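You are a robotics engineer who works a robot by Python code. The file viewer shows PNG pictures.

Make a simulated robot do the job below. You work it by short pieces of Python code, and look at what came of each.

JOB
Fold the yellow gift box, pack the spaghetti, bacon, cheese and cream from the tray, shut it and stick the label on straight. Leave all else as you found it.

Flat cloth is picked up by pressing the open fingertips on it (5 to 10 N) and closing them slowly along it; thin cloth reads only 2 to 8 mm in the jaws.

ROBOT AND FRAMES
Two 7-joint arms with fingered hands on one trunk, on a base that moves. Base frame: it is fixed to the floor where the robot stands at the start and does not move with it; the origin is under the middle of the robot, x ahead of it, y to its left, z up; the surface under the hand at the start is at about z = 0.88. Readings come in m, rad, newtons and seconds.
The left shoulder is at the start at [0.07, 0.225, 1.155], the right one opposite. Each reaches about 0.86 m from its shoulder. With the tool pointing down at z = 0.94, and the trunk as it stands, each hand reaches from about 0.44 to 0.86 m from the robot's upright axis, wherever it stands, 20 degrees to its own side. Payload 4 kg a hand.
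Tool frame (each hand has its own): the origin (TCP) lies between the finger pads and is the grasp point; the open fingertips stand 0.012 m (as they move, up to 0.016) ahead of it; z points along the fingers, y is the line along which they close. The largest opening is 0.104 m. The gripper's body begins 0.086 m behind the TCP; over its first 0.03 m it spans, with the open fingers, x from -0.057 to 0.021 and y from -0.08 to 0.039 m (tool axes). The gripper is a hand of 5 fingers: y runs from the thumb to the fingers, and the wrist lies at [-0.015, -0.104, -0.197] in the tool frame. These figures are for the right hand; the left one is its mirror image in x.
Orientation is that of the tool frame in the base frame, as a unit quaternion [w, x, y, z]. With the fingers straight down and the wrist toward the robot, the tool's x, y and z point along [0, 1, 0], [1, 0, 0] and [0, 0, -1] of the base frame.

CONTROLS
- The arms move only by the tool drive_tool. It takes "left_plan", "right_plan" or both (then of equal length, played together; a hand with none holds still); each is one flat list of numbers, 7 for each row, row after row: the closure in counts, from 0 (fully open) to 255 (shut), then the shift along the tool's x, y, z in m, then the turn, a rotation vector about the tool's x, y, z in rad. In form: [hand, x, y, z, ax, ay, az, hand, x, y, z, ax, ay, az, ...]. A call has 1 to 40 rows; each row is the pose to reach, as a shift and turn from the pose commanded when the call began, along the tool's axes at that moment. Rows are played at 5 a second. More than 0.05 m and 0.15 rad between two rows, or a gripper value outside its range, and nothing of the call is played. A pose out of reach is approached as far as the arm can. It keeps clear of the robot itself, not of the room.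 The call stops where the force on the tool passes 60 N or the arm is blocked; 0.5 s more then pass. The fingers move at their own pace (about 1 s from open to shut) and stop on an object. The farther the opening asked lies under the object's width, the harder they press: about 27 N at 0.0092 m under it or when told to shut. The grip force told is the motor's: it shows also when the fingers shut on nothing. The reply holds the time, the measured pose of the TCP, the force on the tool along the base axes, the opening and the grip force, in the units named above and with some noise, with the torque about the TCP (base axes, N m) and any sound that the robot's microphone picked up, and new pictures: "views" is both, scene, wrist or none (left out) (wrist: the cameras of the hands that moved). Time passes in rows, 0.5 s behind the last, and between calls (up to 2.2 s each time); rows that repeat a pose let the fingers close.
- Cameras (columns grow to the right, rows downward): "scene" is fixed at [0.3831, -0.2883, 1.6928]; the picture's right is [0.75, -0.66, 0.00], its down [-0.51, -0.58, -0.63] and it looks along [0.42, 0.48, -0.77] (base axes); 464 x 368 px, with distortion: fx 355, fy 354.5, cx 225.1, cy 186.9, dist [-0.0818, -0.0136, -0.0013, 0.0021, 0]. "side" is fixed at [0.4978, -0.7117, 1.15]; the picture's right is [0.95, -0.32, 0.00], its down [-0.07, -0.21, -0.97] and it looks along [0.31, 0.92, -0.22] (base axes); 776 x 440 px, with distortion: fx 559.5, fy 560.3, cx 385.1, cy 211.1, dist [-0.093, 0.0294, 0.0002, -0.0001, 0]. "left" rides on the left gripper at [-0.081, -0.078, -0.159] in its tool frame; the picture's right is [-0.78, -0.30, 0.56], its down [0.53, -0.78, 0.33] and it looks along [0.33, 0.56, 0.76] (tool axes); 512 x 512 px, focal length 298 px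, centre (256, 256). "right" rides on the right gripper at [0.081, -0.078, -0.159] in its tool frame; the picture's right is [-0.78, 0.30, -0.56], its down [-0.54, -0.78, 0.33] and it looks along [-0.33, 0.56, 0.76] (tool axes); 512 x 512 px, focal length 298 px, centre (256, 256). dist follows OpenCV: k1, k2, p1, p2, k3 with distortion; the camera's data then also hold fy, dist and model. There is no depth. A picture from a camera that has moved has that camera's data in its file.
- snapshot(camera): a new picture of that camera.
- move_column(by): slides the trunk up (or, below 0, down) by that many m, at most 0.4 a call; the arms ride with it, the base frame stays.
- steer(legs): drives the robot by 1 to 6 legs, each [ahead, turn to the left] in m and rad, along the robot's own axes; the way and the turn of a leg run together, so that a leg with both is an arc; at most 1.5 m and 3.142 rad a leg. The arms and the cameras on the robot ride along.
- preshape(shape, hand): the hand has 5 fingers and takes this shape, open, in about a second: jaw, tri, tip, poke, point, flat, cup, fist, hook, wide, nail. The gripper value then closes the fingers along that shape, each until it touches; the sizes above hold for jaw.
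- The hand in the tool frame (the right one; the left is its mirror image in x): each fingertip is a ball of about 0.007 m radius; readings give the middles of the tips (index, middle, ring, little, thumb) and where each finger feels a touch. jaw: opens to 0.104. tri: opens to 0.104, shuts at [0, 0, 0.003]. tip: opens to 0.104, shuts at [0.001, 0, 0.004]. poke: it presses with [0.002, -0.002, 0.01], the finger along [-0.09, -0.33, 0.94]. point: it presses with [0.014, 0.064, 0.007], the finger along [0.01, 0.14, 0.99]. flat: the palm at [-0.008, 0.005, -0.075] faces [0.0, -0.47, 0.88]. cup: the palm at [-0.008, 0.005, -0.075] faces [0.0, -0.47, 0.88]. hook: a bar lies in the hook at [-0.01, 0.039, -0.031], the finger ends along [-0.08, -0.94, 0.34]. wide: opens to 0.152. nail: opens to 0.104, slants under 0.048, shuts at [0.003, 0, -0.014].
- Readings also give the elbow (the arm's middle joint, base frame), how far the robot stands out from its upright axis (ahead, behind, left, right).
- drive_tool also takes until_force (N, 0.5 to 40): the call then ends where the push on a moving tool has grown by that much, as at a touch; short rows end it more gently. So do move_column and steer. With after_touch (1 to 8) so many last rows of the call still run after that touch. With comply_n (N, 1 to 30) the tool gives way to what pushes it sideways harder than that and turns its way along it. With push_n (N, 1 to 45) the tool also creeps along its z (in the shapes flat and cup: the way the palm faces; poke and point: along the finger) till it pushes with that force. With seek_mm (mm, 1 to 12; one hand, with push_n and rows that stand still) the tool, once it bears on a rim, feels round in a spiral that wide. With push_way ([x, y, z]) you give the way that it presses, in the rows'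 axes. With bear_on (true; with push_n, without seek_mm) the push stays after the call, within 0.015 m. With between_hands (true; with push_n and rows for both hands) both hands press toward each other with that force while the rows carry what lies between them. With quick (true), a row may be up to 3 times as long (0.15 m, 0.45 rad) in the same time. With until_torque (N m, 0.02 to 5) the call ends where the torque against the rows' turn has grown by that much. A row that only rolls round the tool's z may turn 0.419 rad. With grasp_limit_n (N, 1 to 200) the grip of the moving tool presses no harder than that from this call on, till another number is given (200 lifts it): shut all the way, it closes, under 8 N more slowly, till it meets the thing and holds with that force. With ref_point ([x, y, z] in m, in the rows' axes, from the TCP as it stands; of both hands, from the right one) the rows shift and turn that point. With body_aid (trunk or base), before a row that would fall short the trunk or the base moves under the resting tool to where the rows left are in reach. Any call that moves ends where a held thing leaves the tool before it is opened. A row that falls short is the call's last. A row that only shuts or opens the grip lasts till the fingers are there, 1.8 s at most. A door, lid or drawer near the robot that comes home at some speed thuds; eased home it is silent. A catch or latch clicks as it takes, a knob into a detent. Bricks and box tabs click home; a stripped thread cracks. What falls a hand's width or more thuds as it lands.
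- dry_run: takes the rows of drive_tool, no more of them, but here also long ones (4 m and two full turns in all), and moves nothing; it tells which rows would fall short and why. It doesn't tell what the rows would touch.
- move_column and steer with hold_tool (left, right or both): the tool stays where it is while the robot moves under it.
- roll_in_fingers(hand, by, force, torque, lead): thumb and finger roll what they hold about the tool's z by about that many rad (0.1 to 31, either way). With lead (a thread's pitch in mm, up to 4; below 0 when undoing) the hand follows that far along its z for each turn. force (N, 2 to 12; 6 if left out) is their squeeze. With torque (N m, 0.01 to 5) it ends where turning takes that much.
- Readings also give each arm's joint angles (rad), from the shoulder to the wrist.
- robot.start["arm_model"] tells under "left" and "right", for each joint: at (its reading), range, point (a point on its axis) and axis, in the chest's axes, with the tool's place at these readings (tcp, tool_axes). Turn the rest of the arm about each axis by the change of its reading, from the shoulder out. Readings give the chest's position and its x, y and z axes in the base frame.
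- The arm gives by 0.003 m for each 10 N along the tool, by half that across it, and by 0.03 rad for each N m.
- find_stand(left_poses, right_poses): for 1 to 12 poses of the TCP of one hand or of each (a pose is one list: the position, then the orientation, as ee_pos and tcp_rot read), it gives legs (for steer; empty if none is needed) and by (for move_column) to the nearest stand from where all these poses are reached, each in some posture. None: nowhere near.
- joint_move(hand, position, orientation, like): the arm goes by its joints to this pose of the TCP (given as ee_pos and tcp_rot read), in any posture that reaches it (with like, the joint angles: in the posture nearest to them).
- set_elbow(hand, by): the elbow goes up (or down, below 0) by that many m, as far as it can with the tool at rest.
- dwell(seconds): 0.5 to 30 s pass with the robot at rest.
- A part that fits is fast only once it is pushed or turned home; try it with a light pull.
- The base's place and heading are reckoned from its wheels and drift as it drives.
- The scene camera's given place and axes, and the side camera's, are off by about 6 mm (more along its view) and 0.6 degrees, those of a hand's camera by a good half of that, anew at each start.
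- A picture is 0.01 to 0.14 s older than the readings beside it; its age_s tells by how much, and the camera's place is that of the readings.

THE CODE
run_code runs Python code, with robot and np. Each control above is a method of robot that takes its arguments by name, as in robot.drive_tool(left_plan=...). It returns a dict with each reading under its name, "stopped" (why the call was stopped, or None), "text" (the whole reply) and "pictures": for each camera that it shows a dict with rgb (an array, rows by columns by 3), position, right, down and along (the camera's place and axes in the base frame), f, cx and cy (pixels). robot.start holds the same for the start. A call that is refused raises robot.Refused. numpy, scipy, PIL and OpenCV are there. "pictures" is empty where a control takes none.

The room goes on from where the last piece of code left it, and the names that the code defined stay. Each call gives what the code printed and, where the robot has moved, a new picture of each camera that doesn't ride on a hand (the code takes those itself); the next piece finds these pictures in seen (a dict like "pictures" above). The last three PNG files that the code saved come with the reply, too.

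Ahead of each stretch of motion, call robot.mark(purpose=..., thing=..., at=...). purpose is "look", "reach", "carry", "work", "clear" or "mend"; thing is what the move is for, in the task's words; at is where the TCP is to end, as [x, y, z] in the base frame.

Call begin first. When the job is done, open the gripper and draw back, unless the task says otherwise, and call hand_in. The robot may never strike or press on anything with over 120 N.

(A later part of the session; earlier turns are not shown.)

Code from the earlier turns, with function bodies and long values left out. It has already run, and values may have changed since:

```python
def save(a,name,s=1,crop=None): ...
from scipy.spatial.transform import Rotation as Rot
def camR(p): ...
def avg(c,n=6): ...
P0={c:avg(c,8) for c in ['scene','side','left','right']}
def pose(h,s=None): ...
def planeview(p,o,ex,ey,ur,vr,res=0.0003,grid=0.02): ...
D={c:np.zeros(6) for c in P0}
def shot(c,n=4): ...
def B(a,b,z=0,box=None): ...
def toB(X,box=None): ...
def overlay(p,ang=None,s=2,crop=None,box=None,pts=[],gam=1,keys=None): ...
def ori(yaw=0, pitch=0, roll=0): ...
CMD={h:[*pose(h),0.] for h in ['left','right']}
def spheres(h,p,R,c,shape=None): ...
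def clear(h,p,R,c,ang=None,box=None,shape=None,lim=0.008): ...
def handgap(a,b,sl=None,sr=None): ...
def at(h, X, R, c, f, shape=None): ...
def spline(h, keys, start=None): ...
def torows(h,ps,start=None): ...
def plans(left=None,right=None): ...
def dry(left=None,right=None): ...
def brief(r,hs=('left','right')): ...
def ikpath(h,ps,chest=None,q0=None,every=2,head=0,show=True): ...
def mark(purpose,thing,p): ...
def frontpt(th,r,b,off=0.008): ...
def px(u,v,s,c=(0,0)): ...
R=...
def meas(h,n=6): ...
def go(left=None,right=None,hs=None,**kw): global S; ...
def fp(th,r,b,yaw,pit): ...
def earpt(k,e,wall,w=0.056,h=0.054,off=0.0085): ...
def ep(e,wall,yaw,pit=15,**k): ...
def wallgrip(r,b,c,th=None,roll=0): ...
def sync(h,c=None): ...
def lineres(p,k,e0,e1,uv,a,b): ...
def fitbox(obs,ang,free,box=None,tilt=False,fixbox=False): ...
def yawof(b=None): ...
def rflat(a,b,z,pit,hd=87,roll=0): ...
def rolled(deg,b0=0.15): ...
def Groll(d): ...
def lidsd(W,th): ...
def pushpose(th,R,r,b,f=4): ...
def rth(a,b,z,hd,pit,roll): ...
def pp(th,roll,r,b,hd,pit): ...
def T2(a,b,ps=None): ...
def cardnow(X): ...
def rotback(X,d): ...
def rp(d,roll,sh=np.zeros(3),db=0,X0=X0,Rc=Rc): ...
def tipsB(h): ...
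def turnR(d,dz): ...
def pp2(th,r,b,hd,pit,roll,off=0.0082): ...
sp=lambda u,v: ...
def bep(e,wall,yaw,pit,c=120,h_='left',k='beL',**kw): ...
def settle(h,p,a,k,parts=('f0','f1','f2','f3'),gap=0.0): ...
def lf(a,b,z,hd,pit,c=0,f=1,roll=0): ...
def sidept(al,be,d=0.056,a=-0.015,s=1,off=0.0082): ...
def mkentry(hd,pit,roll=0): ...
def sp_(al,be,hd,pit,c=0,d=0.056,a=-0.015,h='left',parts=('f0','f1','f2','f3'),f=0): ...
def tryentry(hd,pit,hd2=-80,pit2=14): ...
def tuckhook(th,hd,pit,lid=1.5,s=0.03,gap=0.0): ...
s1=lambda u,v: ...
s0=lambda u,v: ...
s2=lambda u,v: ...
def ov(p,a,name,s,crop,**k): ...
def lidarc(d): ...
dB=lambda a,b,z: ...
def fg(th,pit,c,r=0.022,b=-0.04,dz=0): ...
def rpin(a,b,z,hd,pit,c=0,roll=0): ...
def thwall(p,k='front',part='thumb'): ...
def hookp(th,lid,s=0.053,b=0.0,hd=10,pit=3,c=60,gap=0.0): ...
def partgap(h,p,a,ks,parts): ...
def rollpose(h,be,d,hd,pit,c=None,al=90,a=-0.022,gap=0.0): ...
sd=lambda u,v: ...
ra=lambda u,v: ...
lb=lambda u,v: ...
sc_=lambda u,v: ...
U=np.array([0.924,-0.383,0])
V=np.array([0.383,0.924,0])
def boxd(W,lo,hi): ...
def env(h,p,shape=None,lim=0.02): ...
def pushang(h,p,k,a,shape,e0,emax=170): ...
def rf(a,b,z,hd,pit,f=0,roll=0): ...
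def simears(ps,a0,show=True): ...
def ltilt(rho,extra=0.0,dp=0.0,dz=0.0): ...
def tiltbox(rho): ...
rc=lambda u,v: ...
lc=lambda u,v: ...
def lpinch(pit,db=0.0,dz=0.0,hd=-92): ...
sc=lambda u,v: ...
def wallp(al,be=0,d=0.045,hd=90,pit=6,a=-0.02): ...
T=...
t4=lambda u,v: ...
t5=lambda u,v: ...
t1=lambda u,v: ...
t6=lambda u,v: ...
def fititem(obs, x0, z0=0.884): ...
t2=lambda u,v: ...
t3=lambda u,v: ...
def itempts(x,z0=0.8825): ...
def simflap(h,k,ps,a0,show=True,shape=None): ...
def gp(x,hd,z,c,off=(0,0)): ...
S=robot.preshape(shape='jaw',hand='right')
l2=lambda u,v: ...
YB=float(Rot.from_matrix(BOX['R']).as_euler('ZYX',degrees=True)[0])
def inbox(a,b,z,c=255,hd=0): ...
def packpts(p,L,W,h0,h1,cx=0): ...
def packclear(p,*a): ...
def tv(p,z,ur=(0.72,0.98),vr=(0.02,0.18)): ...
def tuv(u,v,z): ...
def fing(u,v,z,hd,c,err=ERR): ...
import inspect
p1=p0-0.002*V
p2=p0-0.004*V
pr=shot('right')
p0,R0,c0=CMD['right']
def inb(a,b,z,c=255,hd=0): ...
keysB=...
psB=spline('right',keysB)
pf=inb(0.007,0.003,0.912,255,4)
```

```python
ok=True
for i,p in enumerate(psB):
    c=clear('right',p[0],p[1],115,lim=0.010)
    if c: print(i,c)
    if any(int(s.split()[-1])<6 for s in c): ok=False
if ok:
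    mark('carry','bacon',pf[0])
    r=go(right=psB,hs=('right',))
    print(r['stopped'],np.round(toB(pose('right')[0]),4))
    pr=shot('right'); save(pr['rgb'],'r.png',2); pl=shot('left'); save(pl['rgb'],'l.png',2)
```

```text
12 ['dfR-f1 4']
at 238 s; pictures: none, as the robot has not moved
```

```python
keysB[2]=(5,(B(-0.056,-0.16,0.138),ori(YB+20,0),255))
keysB[3]=(3,(B(-0.056,-0.055,0.135),ori(YB+8,0),255))
keysB[4]=(3,(B(-0.02,-0.002,0.102),ori(YB+4,0),255))
psB=spline('right',keysB)
ok=True
for i,p in enumerate(psB):
    c=clear('right',p[0],p[1],115,lim=0.014); k=packclear(p,0.125,0.06,0.0,0.014,0.027)
    if c or k: print(i,c,k)
    if any(int(s.split()[-1])<8 for s in c) or any(v[1]<10 for v in k): ok=False
print(torows('right',psB)[1])
if ok:
    mark('carry','bacon',pf[0])
    r=go(right=psB,hs=('right',))
    print(r['stopped'],np.round(toB(pose('right')[0]),4))
    pr=shot('right'); save(pr['rgb'],'r.png',2); pl=shot('left'); save(pl['rgb'],'l.png',2)
```

```text
12 ['dfR-f1 14'] []
20 ['lid-f1 13'] []
[0.04604907 0.12328908]
right err mm [-1.6 -3.4  0.6] rad 0.011
time: 242.2
right_ee_pos: [0.7133, -0.0043, 0.9366]
right_ft_force: [-0.7, -0.4, 0.3]
right_finger_gap: 0.0525
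right_grasp_force: 11.8
right_touch: [[0.0066, 0.0313, 0.0041], [-0.0109, 0.0302, 0.0041], [-0.0268, 0.0285, 0.0], -, [0.0001, -0.0273, 0.0033]]
right_joint angles: [1.393, 0.37, -1.431, 1.751, 0.812, -1.485, 1.276]
right joints allow a turn about the tool's z of: [2.269, -2.793]
robot x, y, heading: [0.1511, 0.0011, -0.002]
chest position: [0.1477, -0.0006, 1.1576]
None [0.0074 0.0005 0.0546]
at 242 s; pictures: scene, side, r.png, l.png
```

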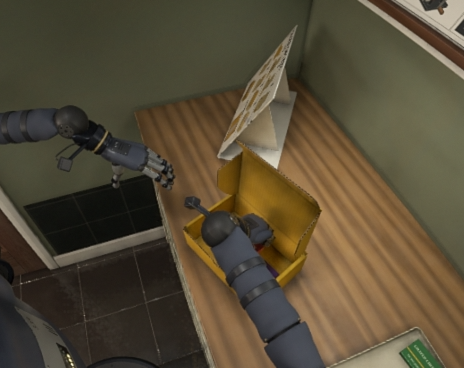

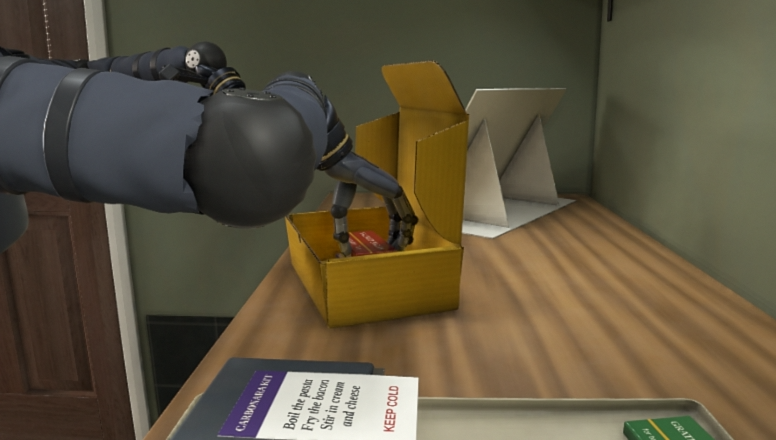

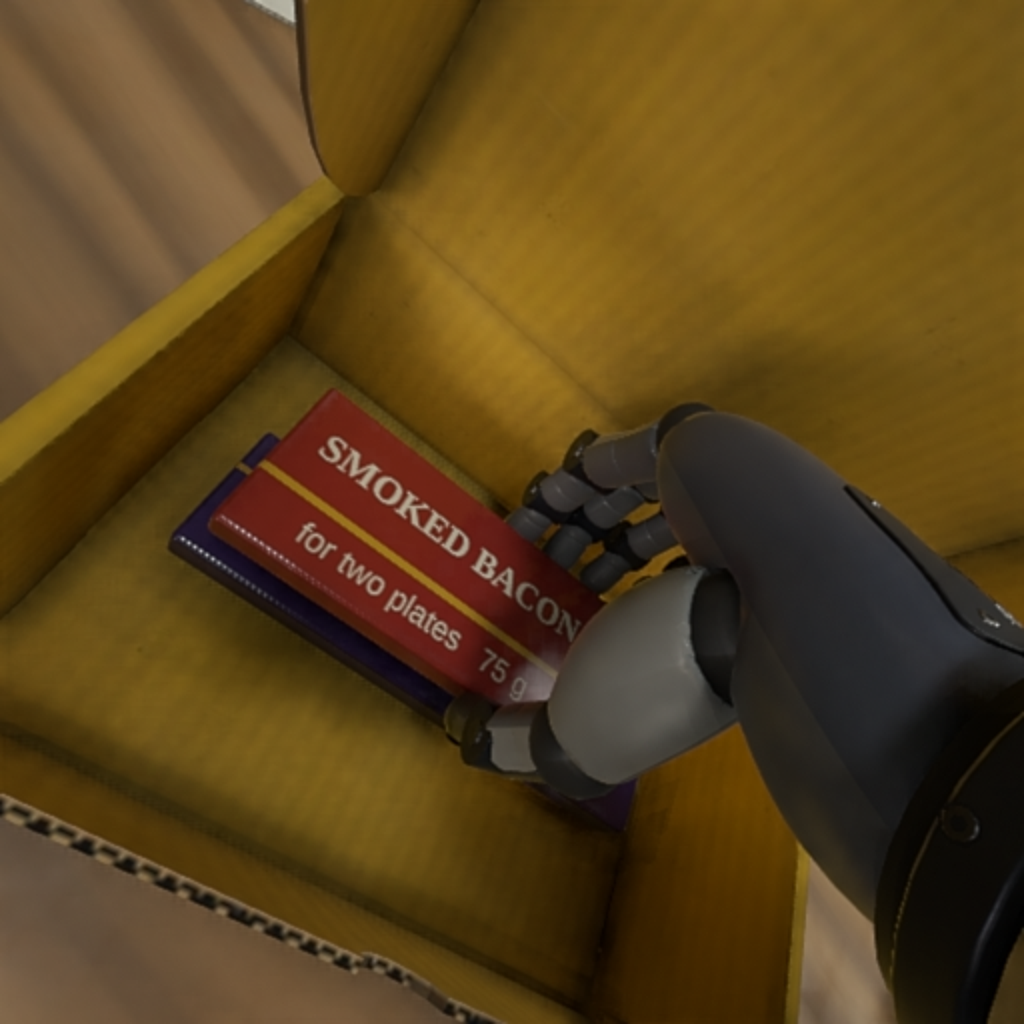

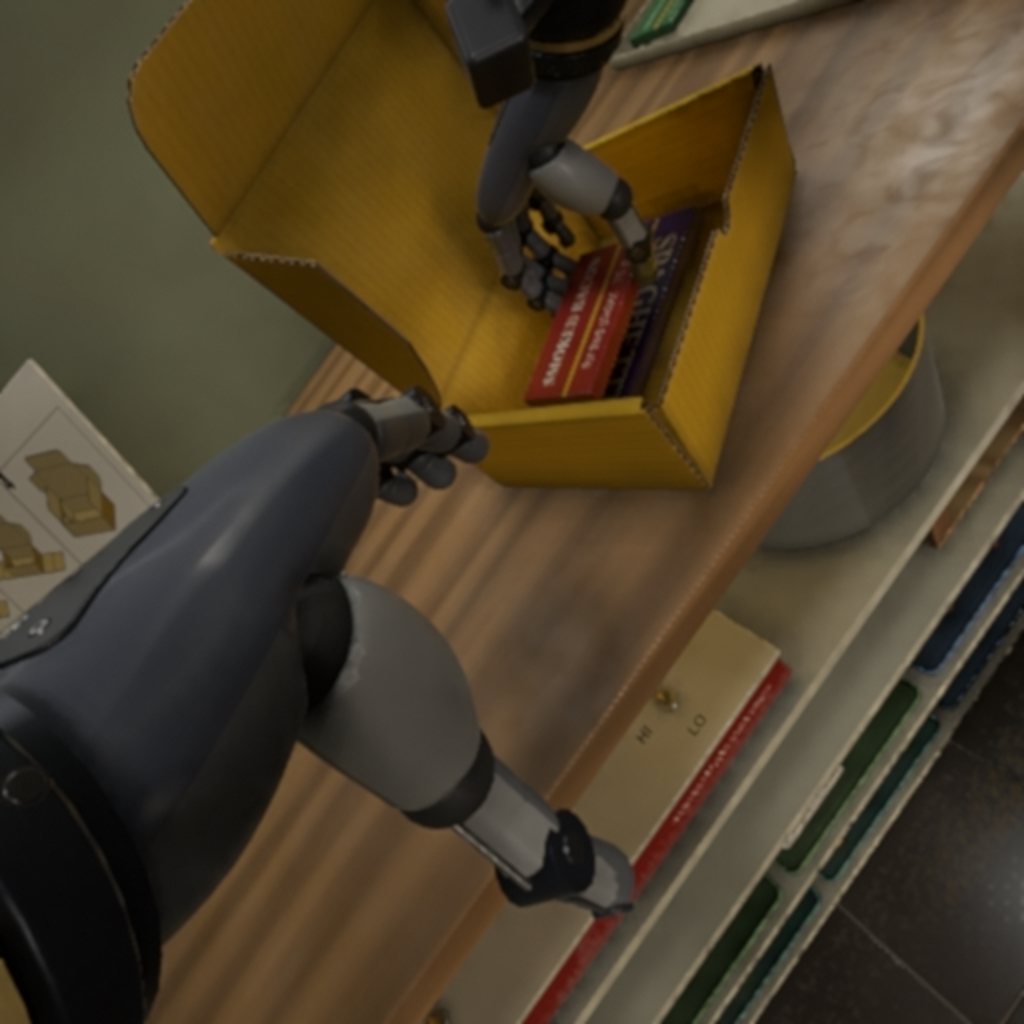

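```python
ps_=shot('scene',8); pd_=shot('side',8)
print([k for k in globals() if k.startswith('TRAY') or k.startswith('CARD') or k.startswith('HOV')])
a1=tv(ps_,0.894,(0.86,1.01),(0.02,0.19)); a2=tv(pd_,0.894,(0.86,1.01),(0.02,0.19))
save(np.hstack([a1,a2]),'a.png',1)
ims=[]
for k in [k for k in globals() if k.startswith('TRAY')]:
    p=globals()[k]
    if isinstance(p,dict) and 'rgb' in p:
        print(k,np.round(p['position'],3)); ims.append(tv(p,0.894,(0.86,1.01),(0.02,0.19)))
save(np.hstack(ims[-2:]),'b.png',1)
```

```text
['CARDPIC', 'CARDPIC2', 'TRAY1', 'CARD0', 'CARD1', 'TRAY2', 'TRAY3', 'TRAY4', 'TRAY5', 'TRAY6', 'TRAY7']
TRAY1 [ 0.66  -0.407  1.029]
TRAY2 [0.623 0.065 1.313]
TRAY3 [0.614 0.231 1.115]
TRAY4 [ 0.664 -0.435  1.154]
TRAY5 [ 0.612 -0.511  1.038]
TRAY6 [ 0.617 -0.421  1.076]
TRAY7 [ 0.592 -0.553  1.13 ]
at 242 s; pictures: a.png, b.png
```

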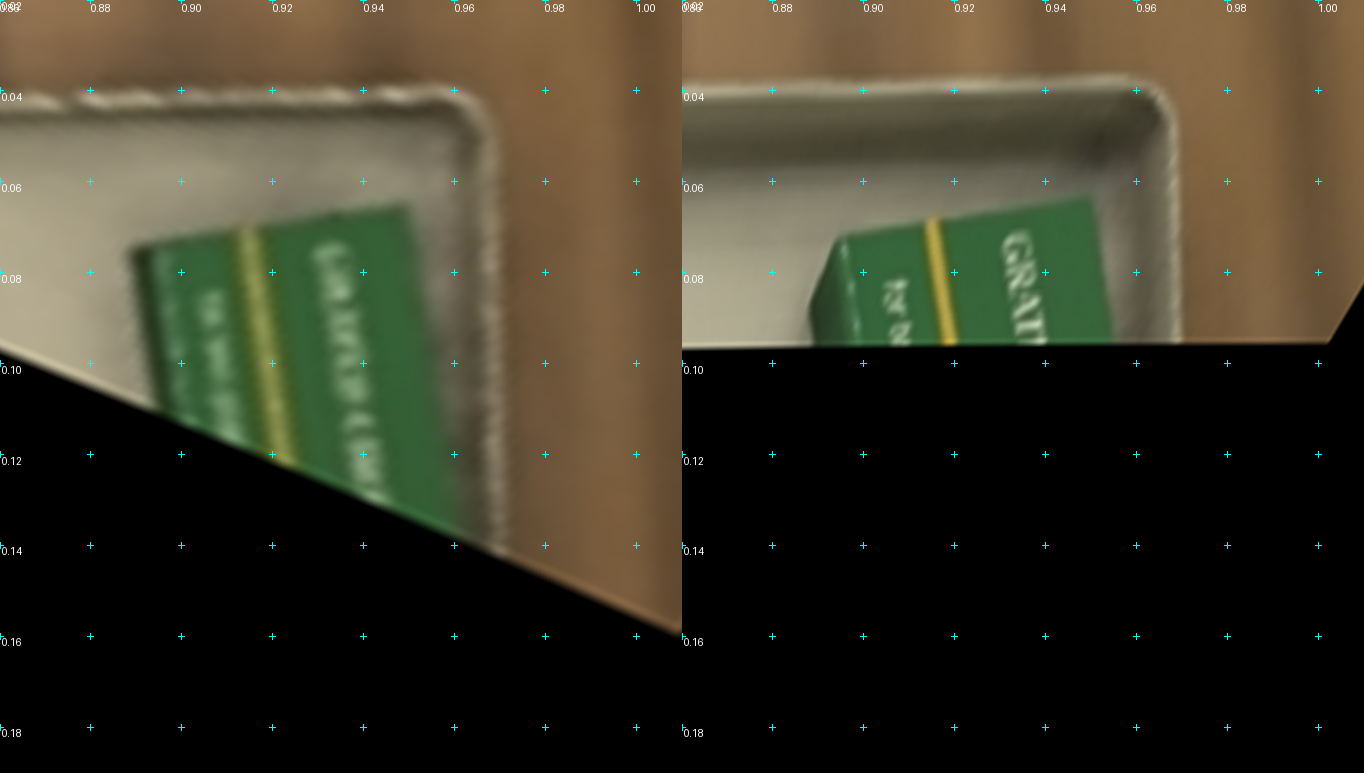

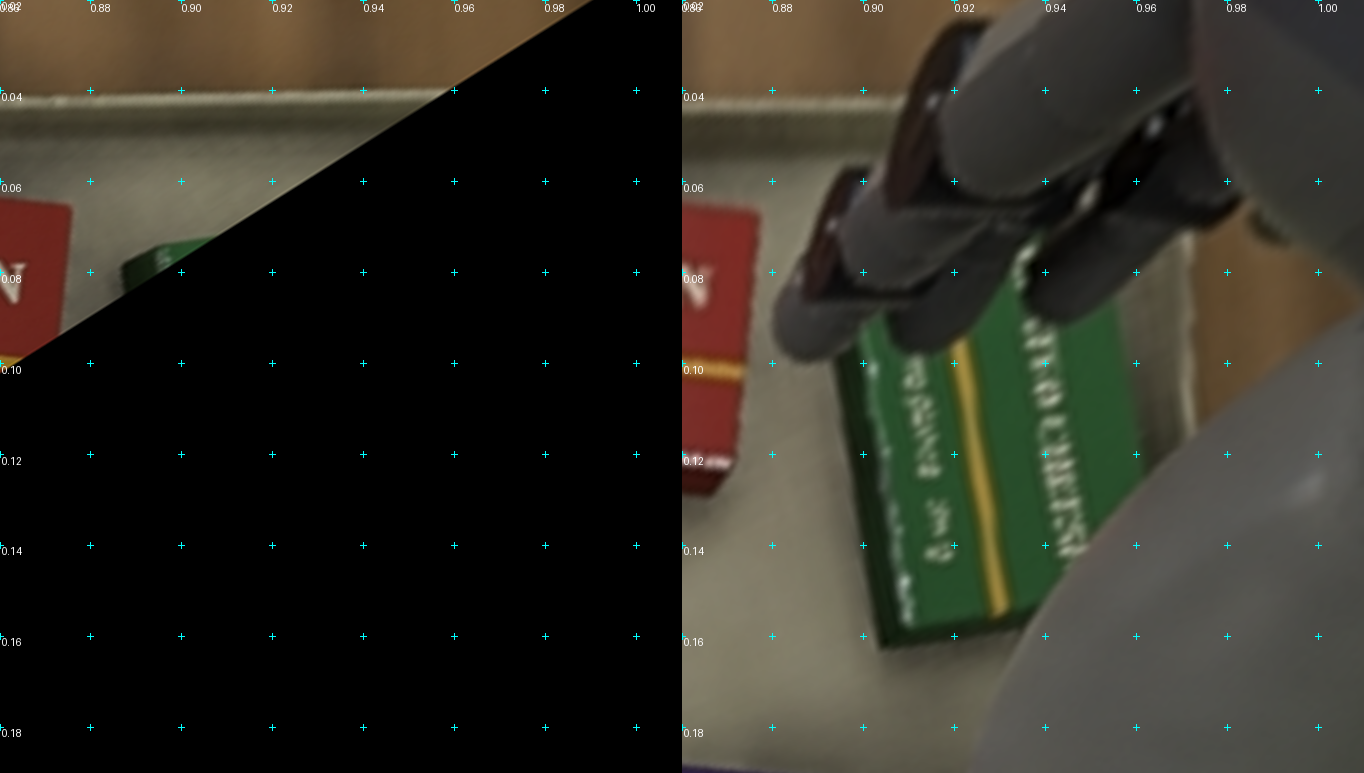

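```python
p0,R0,c0=CMD['right']
pt=p0+np.array([0,0,-0.0255])
mark('carry','bacon',pt)
r=go(right=spline('right',[(4,(pt,R0,255))]),hs=('right',),until_force=3)
print(r['stopped'],np.round(toB(pose('right')[0]),4))
pr=shot('right'); save(pr['rgb'],'r.png',3,(60,170,390,440))
```

```text
right err mm [-1.5 -3.1  1. ] rad 0.006
time: 243.6
right_ee_pos: [0.7134, -0.004, 0.9115]
right_ft_force: [0.5, -0.2, -0.4]
right_finger_gap: 0.0527
right_grasp_force: 12.1
right_touch: [[0.0054, 0.0324, 0.0043], [-0.0113, 0.03, 0.004], [-0.026, 0.0268, -0.0011], -, [0.0007, -0.0271, 0.0028]]
right_joint angles: [1.375, 0.374, -1.475, 1.747, 0.782, -1.44, 1.306]
right joints allow a turn about the tool's z of: [2.269, -2.793]
robot x, y, heading: [0.1511, 0.0011, -0.002]
chest position: [0.1481, -0.0016, 1.1542]
None [0.0075 0.0008 0.0295]
at 244 s; pictures: scene, side, r.png
```

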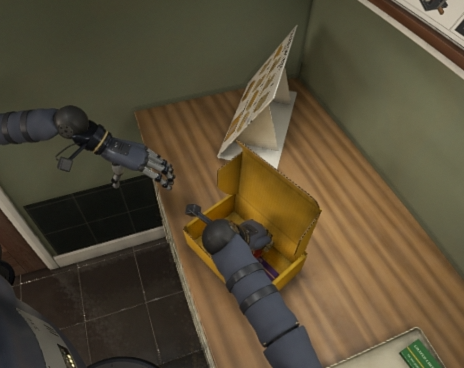

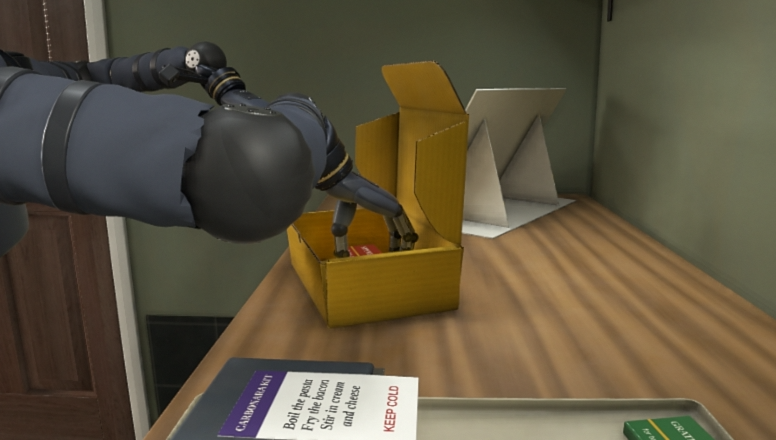

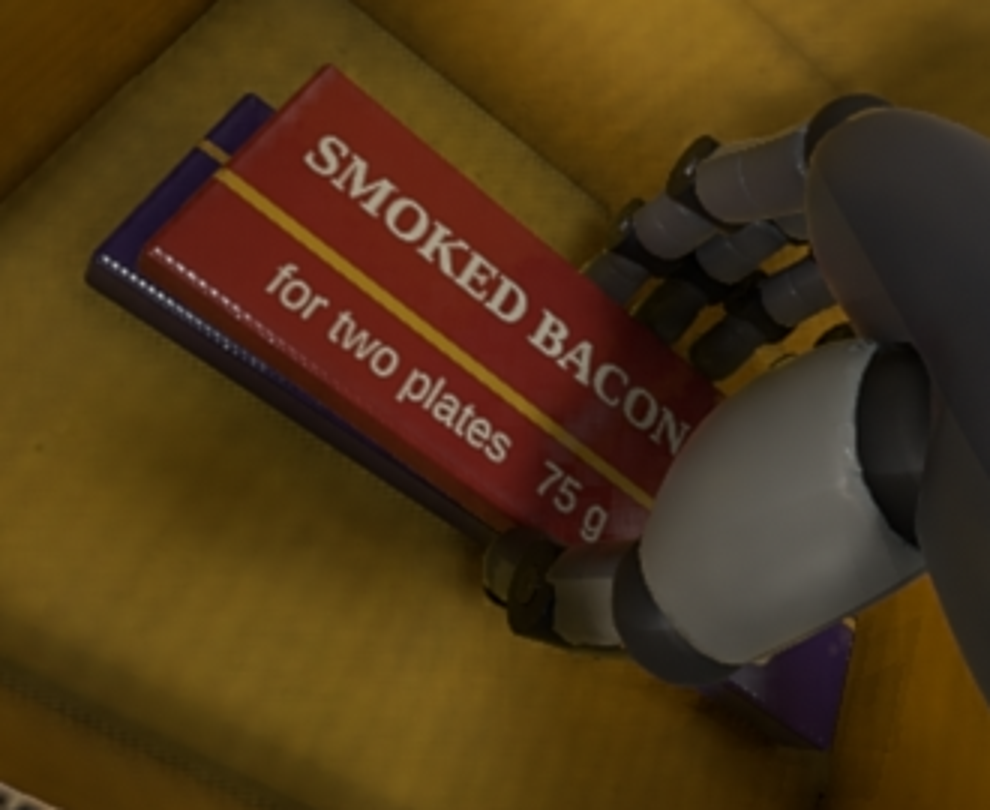

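```python
p0,R0,c0=CMD['right']
pr0=p0+np.array([0,0,-0.001])
HC=fing(0.9615,-0.105,0.914,-14,68,err=np.array([-0.004,-0.003,0.001]))
print(HC[0])
keys=[(3,(B(-0.002,0.002,0.072),ori(YB+3,0),90)),
 (3,(B(-0.05,-0.03,0.128),ori(YB+3,0),90)),
 (4,(B(-0.066,-0.16,0.135),ori(YB+2,0),90)),
 (4,(np.array([0.715,-0.31,1.005]),ori(-6,0),80)),
 (4,(HC[0]+np.array([-0.012,0.018,0.042]),ori(-13,0),68)),
 (3,HC)]
psC=[(pr0,R0,90),(pr0,R0,90)]+spline('right',keys,start=(pr0,R0,90))
for i,p in enumerate(psC):
    print(i,np.round(toB(p[0]),3),clear('right',*p,lim=0.012),env('right',p))
print(torows('right',psC)[1])
ikpath('right',psC,every=3)
```

```text
[ 0.81107946 -0.44068251  0.917     ]
0 [0.009 0.004 0.027] ['back-f1 10'] []
1 [0.009 0.004 0.027] ['back-f1 10'] []
2 [0.007 0.004 0.037] ['back-f1 12', 'lid-f1 12'] []
3 [0.004 0.003 0.054] [] []
4 [-0.002  0.002  0.072] [] []
5 [-0.016 -0.003  0.093] [] []
6 [-0.036 -0.015  0.116] [] []
7 [-0.05  -0.03   0.128] [] []
8 [-0.056 -0.053  0.131] [] []
9 [-0.061 -0.086  0.133] [] []
10 [-0.064 -0.123  0.135] [] []
11 [-0.066 -0.16   0.135] [] []
12 [-0.059 -0.196  0.134] [] []
13 [-0.04  -0.234  0.131] [] []
14 [-0.016 -0.271  0.128] [] []
15 [ 0.006 -0.305  0.123] [] []
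16 [ 0.028 -0.339  0.116] [] []
17 [ 0.053 -0.373  0.104] [] []
18 [ 0.076 -0.402  0.09 ] [] []
19 [ 0.088 -0.419  0.077] [] []
20 [ 0.094 -0.428  0.061] [] []
21 [ 0.099 -0.434  0.045] [] []
22 [ 0.1   -0.437  0.035] [] []
[0.04419943 0.04729218]
0 [ 1.39  0.36 -1.49  1.73  0.78 -1.43  1.31] e0 a0 elb [ 0.53 -0.32  1.1 ]
3 [ 1.44  0.36 -1.48  1.76  0.83 -1.47  1.33] e0 a0 elb [ 0.53 -0.32  1.12]
6 [ 1.58  0.44 -1.45  1.93  0.98 -1.58  1.4 ] e0 a0 elb [ 0.53 -0.35  1.16]
9 [ 1.64  0.67 -1.45  2.12  1.07 -1.56  1.37] e0 a0 elb [ 0.49 -0.42  1.18]
12 [ 1.64  1.01 -1.44  2.18  1.12 -1.43  1.16] e0 a0 elb [ 0.41 -0.5   1.17]
15 [ 1.59  1.13 -1.44  1.9   1.12 -1.3   0.92] e0 a0 elb [ 0.38 -0.52  1.16]
18 [ 1.51  1.08 -1.44  1.51  1.13 -1.13  0.71] e0 a0 elb [ 0.39 -0.51  1.15]
21 [ 1.42  1.03 -1.44  1.34  1.12 -1.02  0.65] e0 a0 elb [ 0.4  -0.5   1.13]
22 [ 1.39  1.03 -1.42  1.32  1.11 -1.    0.64] e0 a0 elb [ 0.4  -0.5   1.12]
at 244 s; pictures: none, as the robot has not moved
```

```python
mark('reach','cheese',HC[0])
r=go(right=psC,hs=('right',))
print(r['stopped'])
pr=shot('right'); HOVC=pr; save(pr['rgb'],'r.png',2)
p,R=pose('right'); T=np.array(S['right_fingertips'])@R.T+p
print(np.round(np.c_[T@U,T@V,T[:,2]],4))
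pd_=shot('side',6)
save(np.hstack([tv(pr,0.894,(0.86,1.01),(0.02,0.19)),tv(pd_,0.894,(0.86,1.01),(0.02,0.19))]),'a.png',1)
pl=shot('left'); save(pl['rgb'],'l.png',3,(180,0,420,260))
```

```text
right err mm [-2.  -3.3  1.5] rad 0.007
time: 249.5
right_ee_pos: [0.8091, -0.444, 0.9185]
right_ft_force: [-0.1, -0.7, 0.2]
right_finger_gap: 0.0761
right_grasp_force: 0.0
right_joint angles: [1.285, 1.021, -1.255, 1.312, 1.063, -1.051, 0.599]
right joints allow a turn about the tool's z of: [1.745, -1.222]
robot x, y, heading: [0.1511, 0.0011, -0.002]
chest position: [0.1483, 0.0006, 1.1575]
None
Traceback (most recent call last):
  File "code147", line 4, in <module>
    pr=shot('right'); HOVC=pr; save(pr['rgb'],'r.png',2)
  File "code7", line 8, in shot
    def shot(c,n=4): return cal(c,avg(c,n))
                            ~~~^^^^^^^^^^^^
  File "code7", line 7, in cal
    R=camR(p); return adj(p,np.r_[R.T@HC[c][0],R.T@HC[c][1]])
                                      ~~^^^
TypeError: tuple indices must be integers or slices, not str
at 250 s; pictures: scene, side
```

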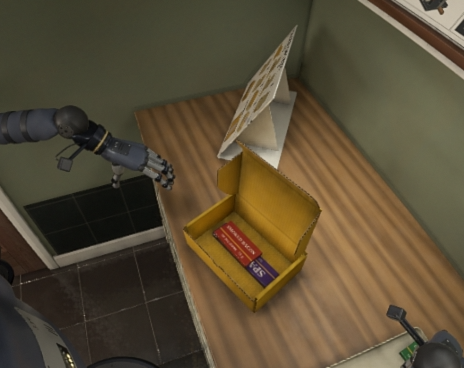

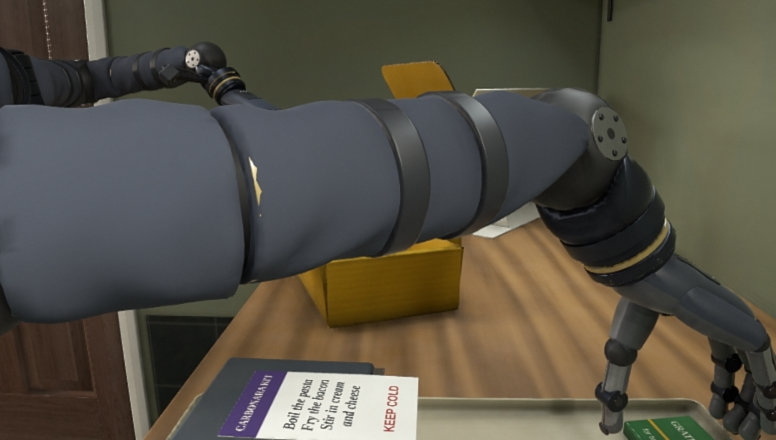

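```python
import linecache,re
print(type(D),type(P0))
try:
    HC={h:(camR(P0[h])@D[h][:3],camR(P0[h])@D[h][3:]) for h in ['left','right']}
    print(HC)
except Exception as e: print('fail',e)
raw=avg('left',8)
Rr=camR(raw); print('from stored left:',Rr@(pl['position']-raw['position']), Rr@Rot.from_matrix(camR(pl).T@Rr).as_rotvec())
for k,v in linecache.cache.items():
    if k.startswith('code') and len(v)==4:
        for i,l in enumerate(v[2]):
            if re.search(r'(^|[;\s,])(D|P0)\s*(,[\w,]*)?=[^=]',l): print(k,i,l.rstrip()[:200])
```

```text
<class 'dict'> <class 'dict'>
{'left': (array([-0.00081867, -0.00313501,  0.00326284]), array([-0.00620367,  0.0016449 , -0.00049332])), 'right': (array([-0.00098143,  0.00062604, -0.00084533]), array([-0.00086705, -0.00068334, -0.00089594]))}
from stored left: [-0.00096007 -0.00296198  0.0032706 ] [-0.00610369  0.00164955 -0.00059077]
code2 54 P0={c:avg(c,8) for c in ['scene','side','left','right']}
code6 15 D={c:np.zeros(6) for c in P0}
at 250 s; pictures: none, as the robot has not moved
```

```python
pr=shot('right',6); HOVC=pr; save(pr['rgb'],'r.png',2)
p,R=pose('right'); T=np.array(S['right_fingertips'])@R.T+p
print(np.round(np.c_[T@U,T@V,T[:,2]],4))
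pd_=shot('side',6)
save(np.hstack([tv(pr,0.894,(0.86,1.01),(0.02,0.19)),tv(pd_,0.894,(0.86,1.01),(0.02,0.19))]),'a.png',1)
save(overlay(pd_,None,5,(580,330,776,440),pts=list(T)),'d.png',1)
```

```text
[[ 0.9608 -0.0878  0.9144]
 [ 0.9631 -0.1056  0.9132]
 [ 0.9659 -0.1209  0.9183]
 [ 0.9699 -0.1362  0.9327]
 [ 0.8734 -0.1071  0.9158]]
at 250 s; pictures: r.png, a.png, d.png
```

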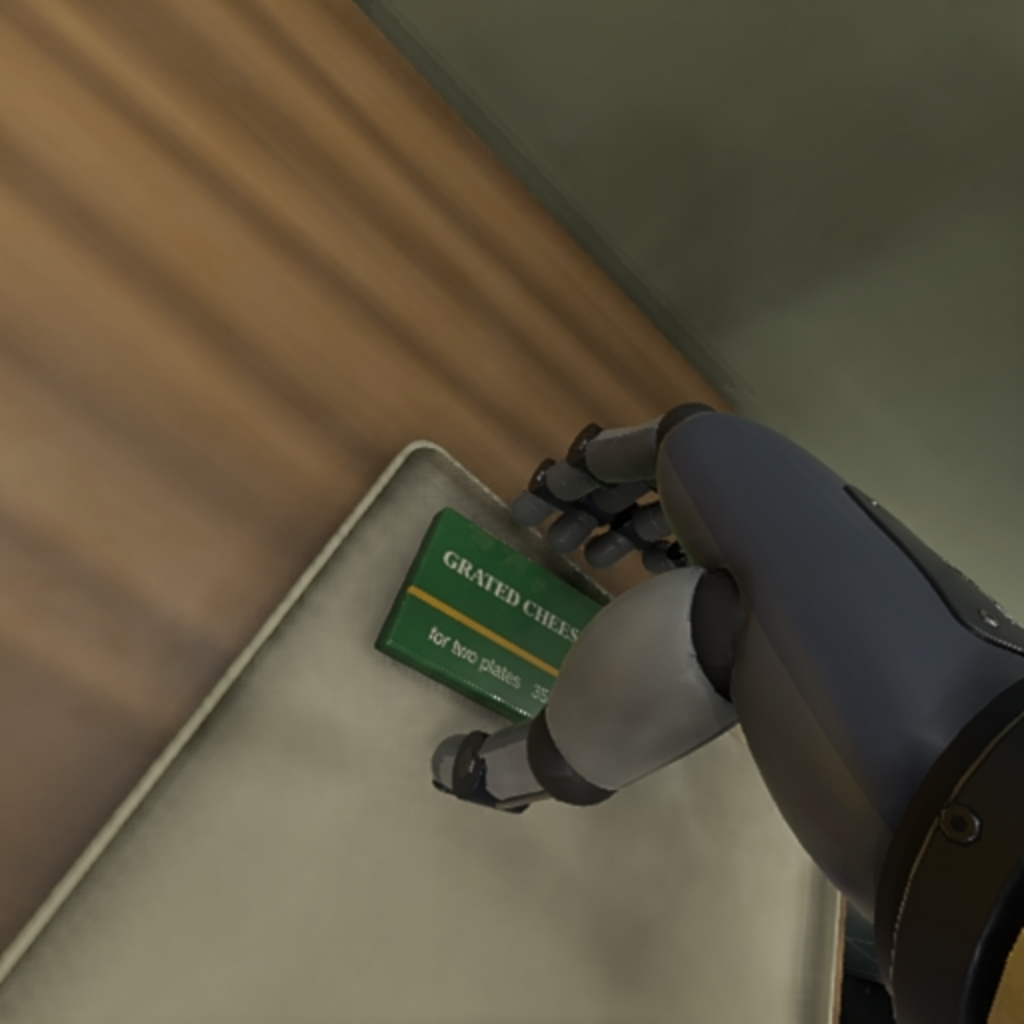

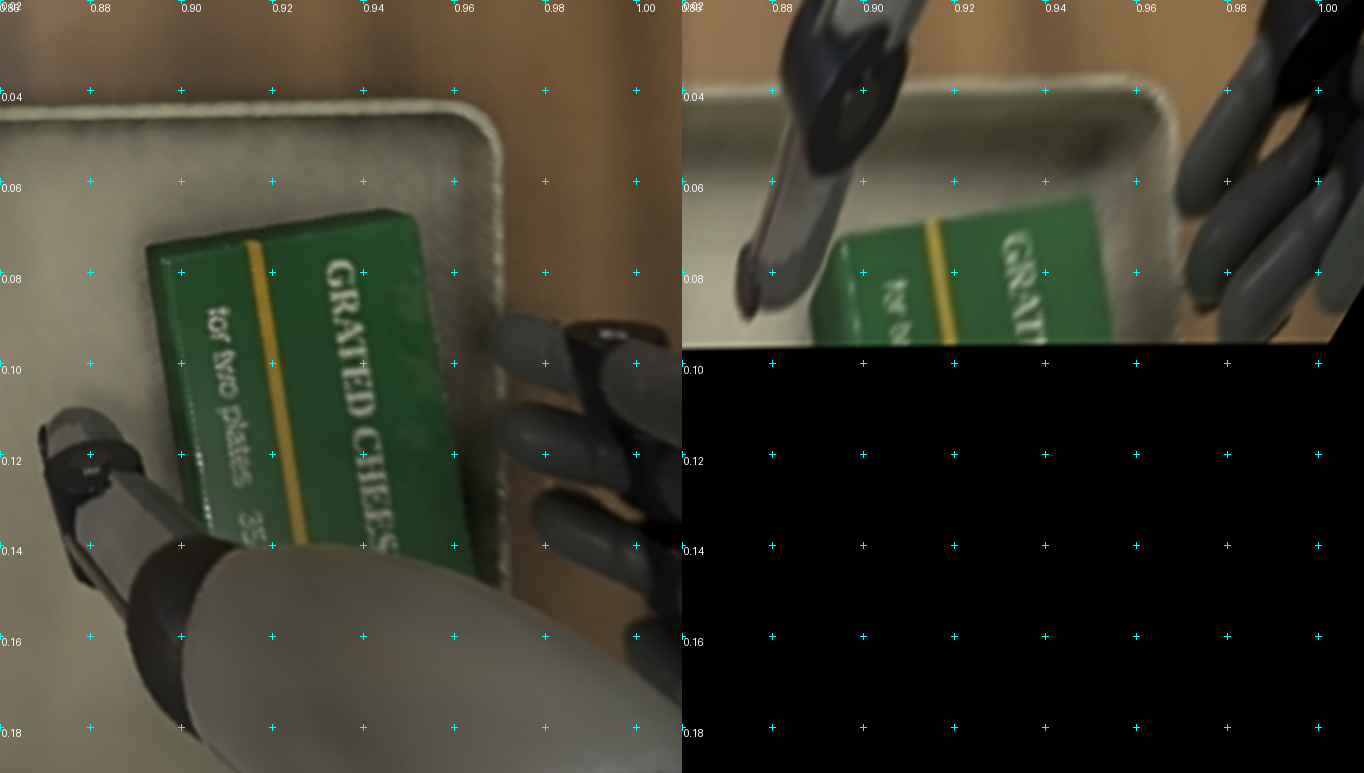

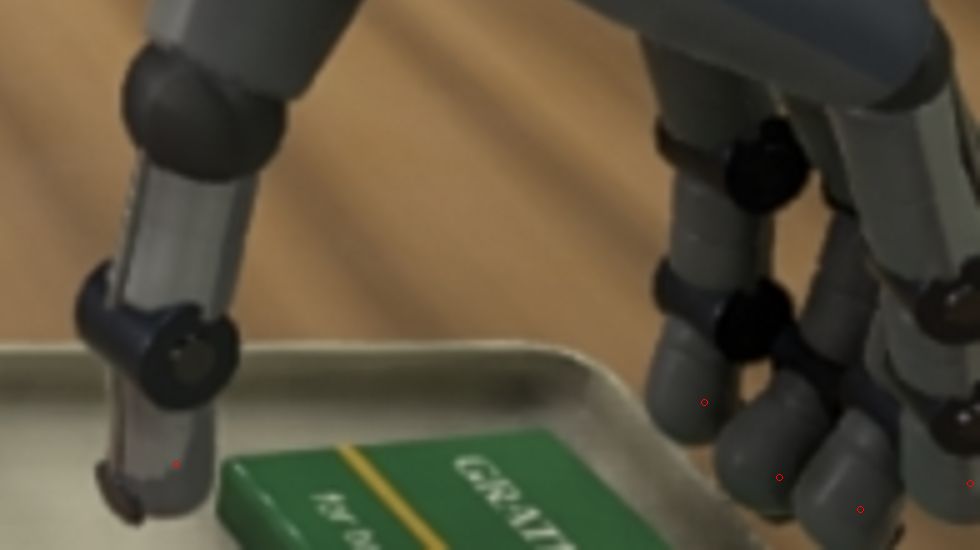

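```python
p0,R0,c0=CMD['right']; yv=R0[:,1]
def q(dy_,z,c): p=p0+yv*dy_; p=np.array([p[0],p[1],z]); return (p,R0,c)
ps=[q(0,0.911,c0),q(0,0.904,c0),q(-0.0007,0.8995,c0),q(-0.003,0.8965,c0),q(-0.006,0.8945,c0),q(-0.008,0.8943,100),q(-0.008,0.8943,255),q(-0.008,0.8943,255)]
mark('reach','cheese',ps[-1][0])
r=go(right=ps,hs=('right',),grasp_limit_n=10)
print(r['stopped'])
pr=shot('right'); save(pr['rgb'],'r.png',3,(90,170,390,440))
```

```text
right err mm [-4.1 -2.8  1.6] rad 0.008
time: 252.1
right_ee_pos: [0.7992, -0.4415, 0.8959]
right_ft_force: [0.4, -0.6, 0.5]
right_mean force: [0.32, 0.31, 0.4]
right_finger_gap: 0.0541
right_grasp_force: 9.9
right_touch: [[0.0058, 0.0284, 0.0041], [-0.011, 0.0283, 0.0038], [-0.0272, 0.0268, 0.0002], -, [0.0002, -0.0301, 0.0033]]
right_joint angles: [1.234, 1.04, -1.26, 1.351, 1.035, -1.012, 0.641]
right joints allow a turn about the tool's z of: [1.745, -1.222]
robot x, y, heading: [0.1511, 0.0011, -0.002]
chest position: [0.1483, 0.0005, 1.1575]
None
at 252 s; pictures: scene, side, r.png
```

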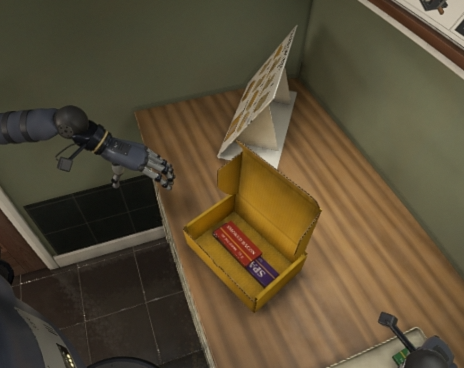

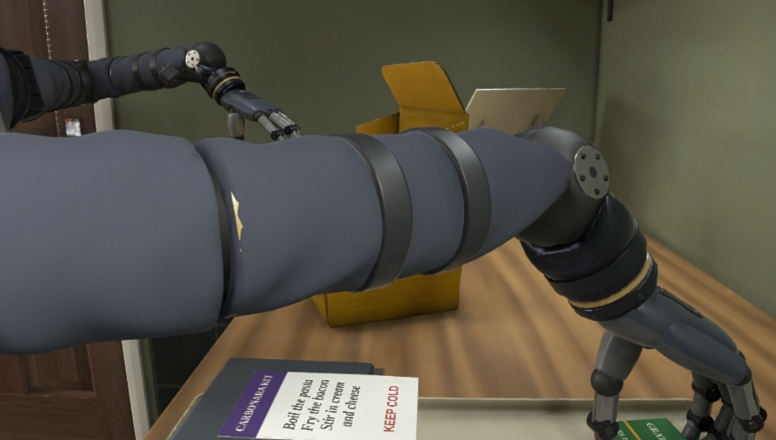

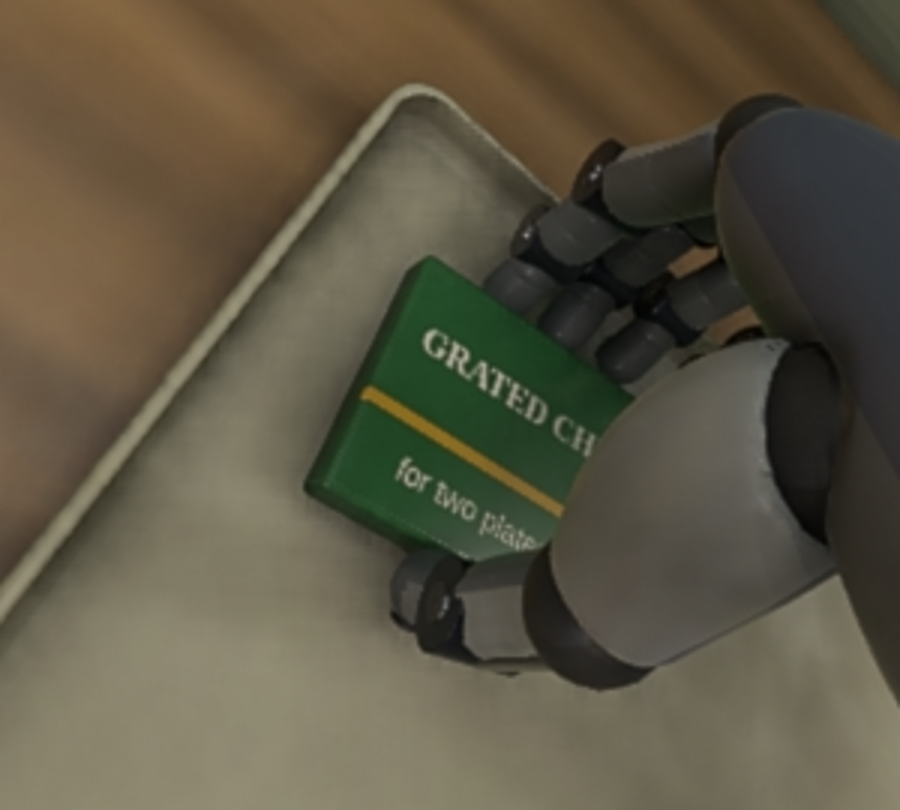

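```python
p0,R0,c0=CMD['right']
pf=inb(0.0075,0.030,0.9235,255,0)
keys=[(3,(p0+np.array([-0.008,0.008,0.045]),R0,255)),
 (5,(np.array([0.722,-0.32,1.005]),ori(-7,0),255)),
 (4,(B(-0.06,-0.16,0.138),ori(YB,0),255)),
 (3,(B(-0.058,-0.045,0.135),ori(YB,0),255)),
 (3,(B(-0.018,0.022,0.102),ori(YB,0),255)),
 (3,inb(0.0075,0.030,0.938,255,0))]
psC=spline('right',keys)
ok=True
for i,p in enumerate(psC):
    c=clear('right',p[0],p[1],112,lim=0.014); k=packclear(p,0.085,0.06,0.0,0.014,-0.011)
    if c or k: print(i,c,k)
    if any(int(s.split()[-1])<7 for s in c) or any(v[1]<10 for v in k): ok=False
print(torows('right',psC)[1]); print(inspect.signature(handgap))
try: print(handgap(CMD['left'],(pf[0],pf[1],112)), handgap(CMD['left'],(psC[-4][0],pf[1],112)))
except Exception as e: print(e); ok=False
if ok:
    mark('carry','cheese',pf[0])
    r=go(right=psC,hs=('right',))
    print(r['stopped'],np.round(toB(pose('right')[0]),4))
    pr=shot('right'); save(pr['rgb'],'r.png',2); pl=shot('left'); save(pl['rgb'],'l.png',3,(180,0,420,260))
```

```text
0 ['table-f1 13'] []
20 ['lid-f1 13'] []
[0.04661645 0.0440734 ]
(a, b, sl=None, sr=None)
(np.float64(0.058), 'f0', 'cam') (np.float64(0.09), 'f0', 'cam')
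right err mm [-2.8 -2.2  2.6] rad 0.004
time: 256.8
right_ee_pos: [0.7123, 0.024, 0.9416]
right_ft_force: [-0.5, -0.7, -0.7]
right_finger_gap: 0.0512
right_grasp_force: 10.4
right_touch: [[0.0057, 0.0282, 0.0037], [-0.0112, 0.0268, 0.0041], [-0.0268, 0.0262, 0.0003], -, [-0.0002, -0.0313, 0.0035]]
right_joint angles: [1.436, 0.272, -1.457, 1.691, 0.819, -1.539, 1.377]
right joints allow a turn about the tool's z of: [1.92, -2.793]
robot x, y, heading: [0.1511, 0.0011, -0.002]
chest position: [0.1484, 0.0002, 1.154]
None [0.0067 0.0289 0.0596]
at 257 s; pictures: scene, side, r.png, l.png
```

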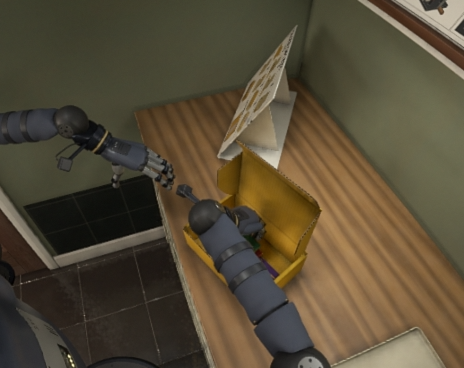

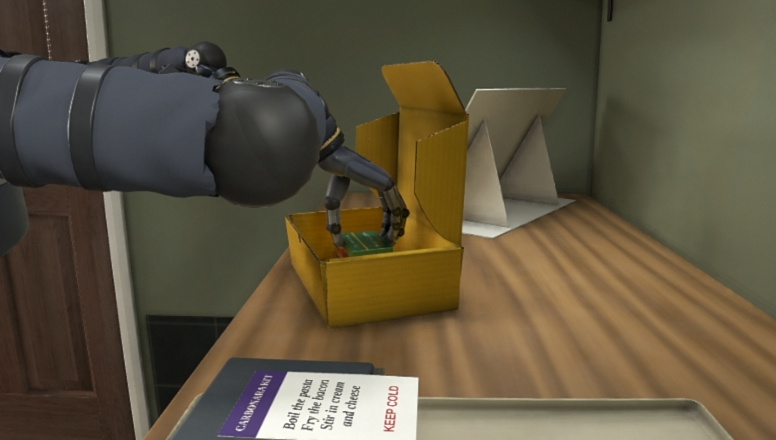

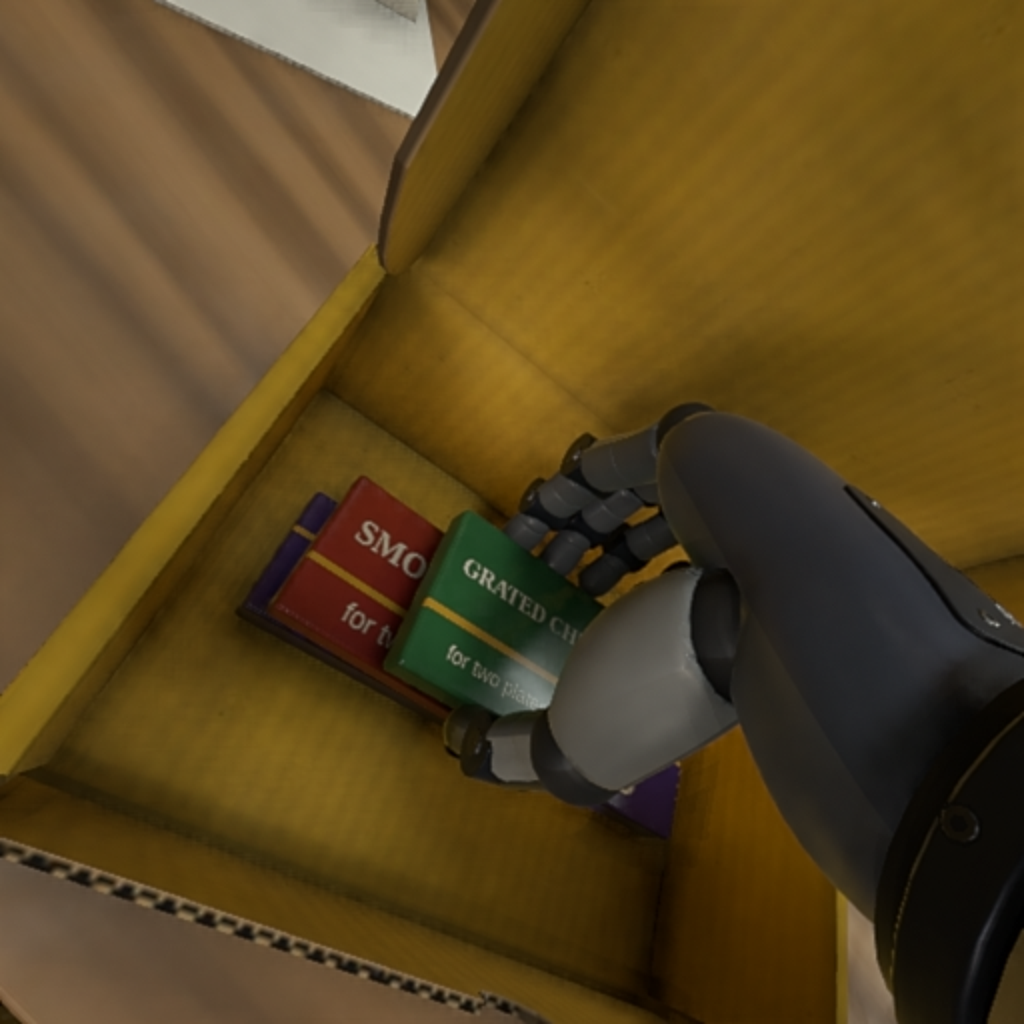

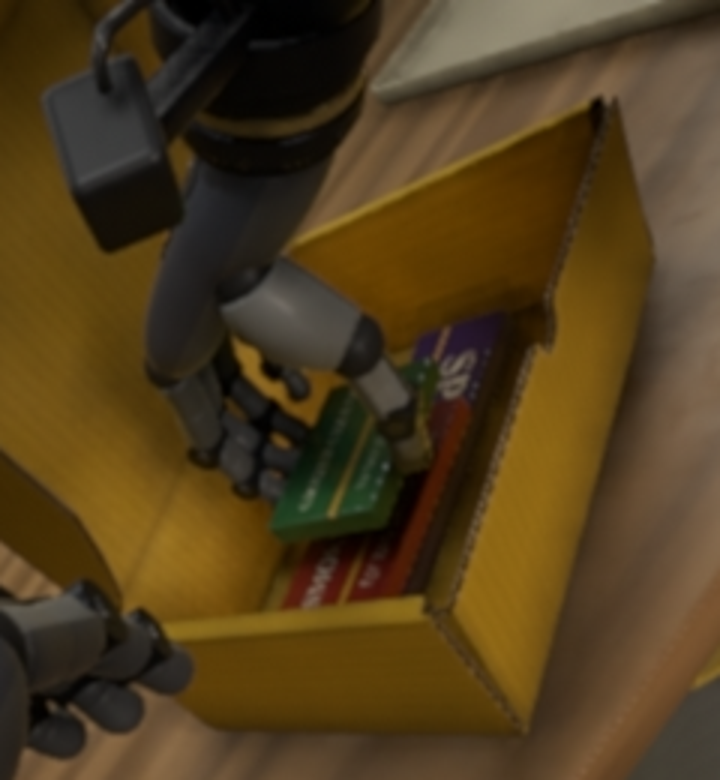

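```python
ims=[]
for k in ['TRAY1','TRAY2','TRAY3','TRAY4','TRAY5','TRAY6','TRAY7','HOVC']:
    p=globals()[k]
    ims.append(planeview(p,[0,0,0.897],U,-V,(0.52,0.78),(0.17,0.38),res=0.0006,grid=0.04))
save(np.vstack([np.hstack(ims[:4]),np.hstack(ims[4:])]),'a.png',1)
for c in P0: print(c,np.round(P0[c]['position'],3))
save(P0['right']['rgb'],'b.png',2)
```

```text
scene [ 0.383 -0.288  1.693]
side [ 0.498 -0.712  1.15 ]
left [0.402 0.082 1.221]
right [ 0.423 -0.095  1.207]
at 257 s; pictures: a.png, b.png
```

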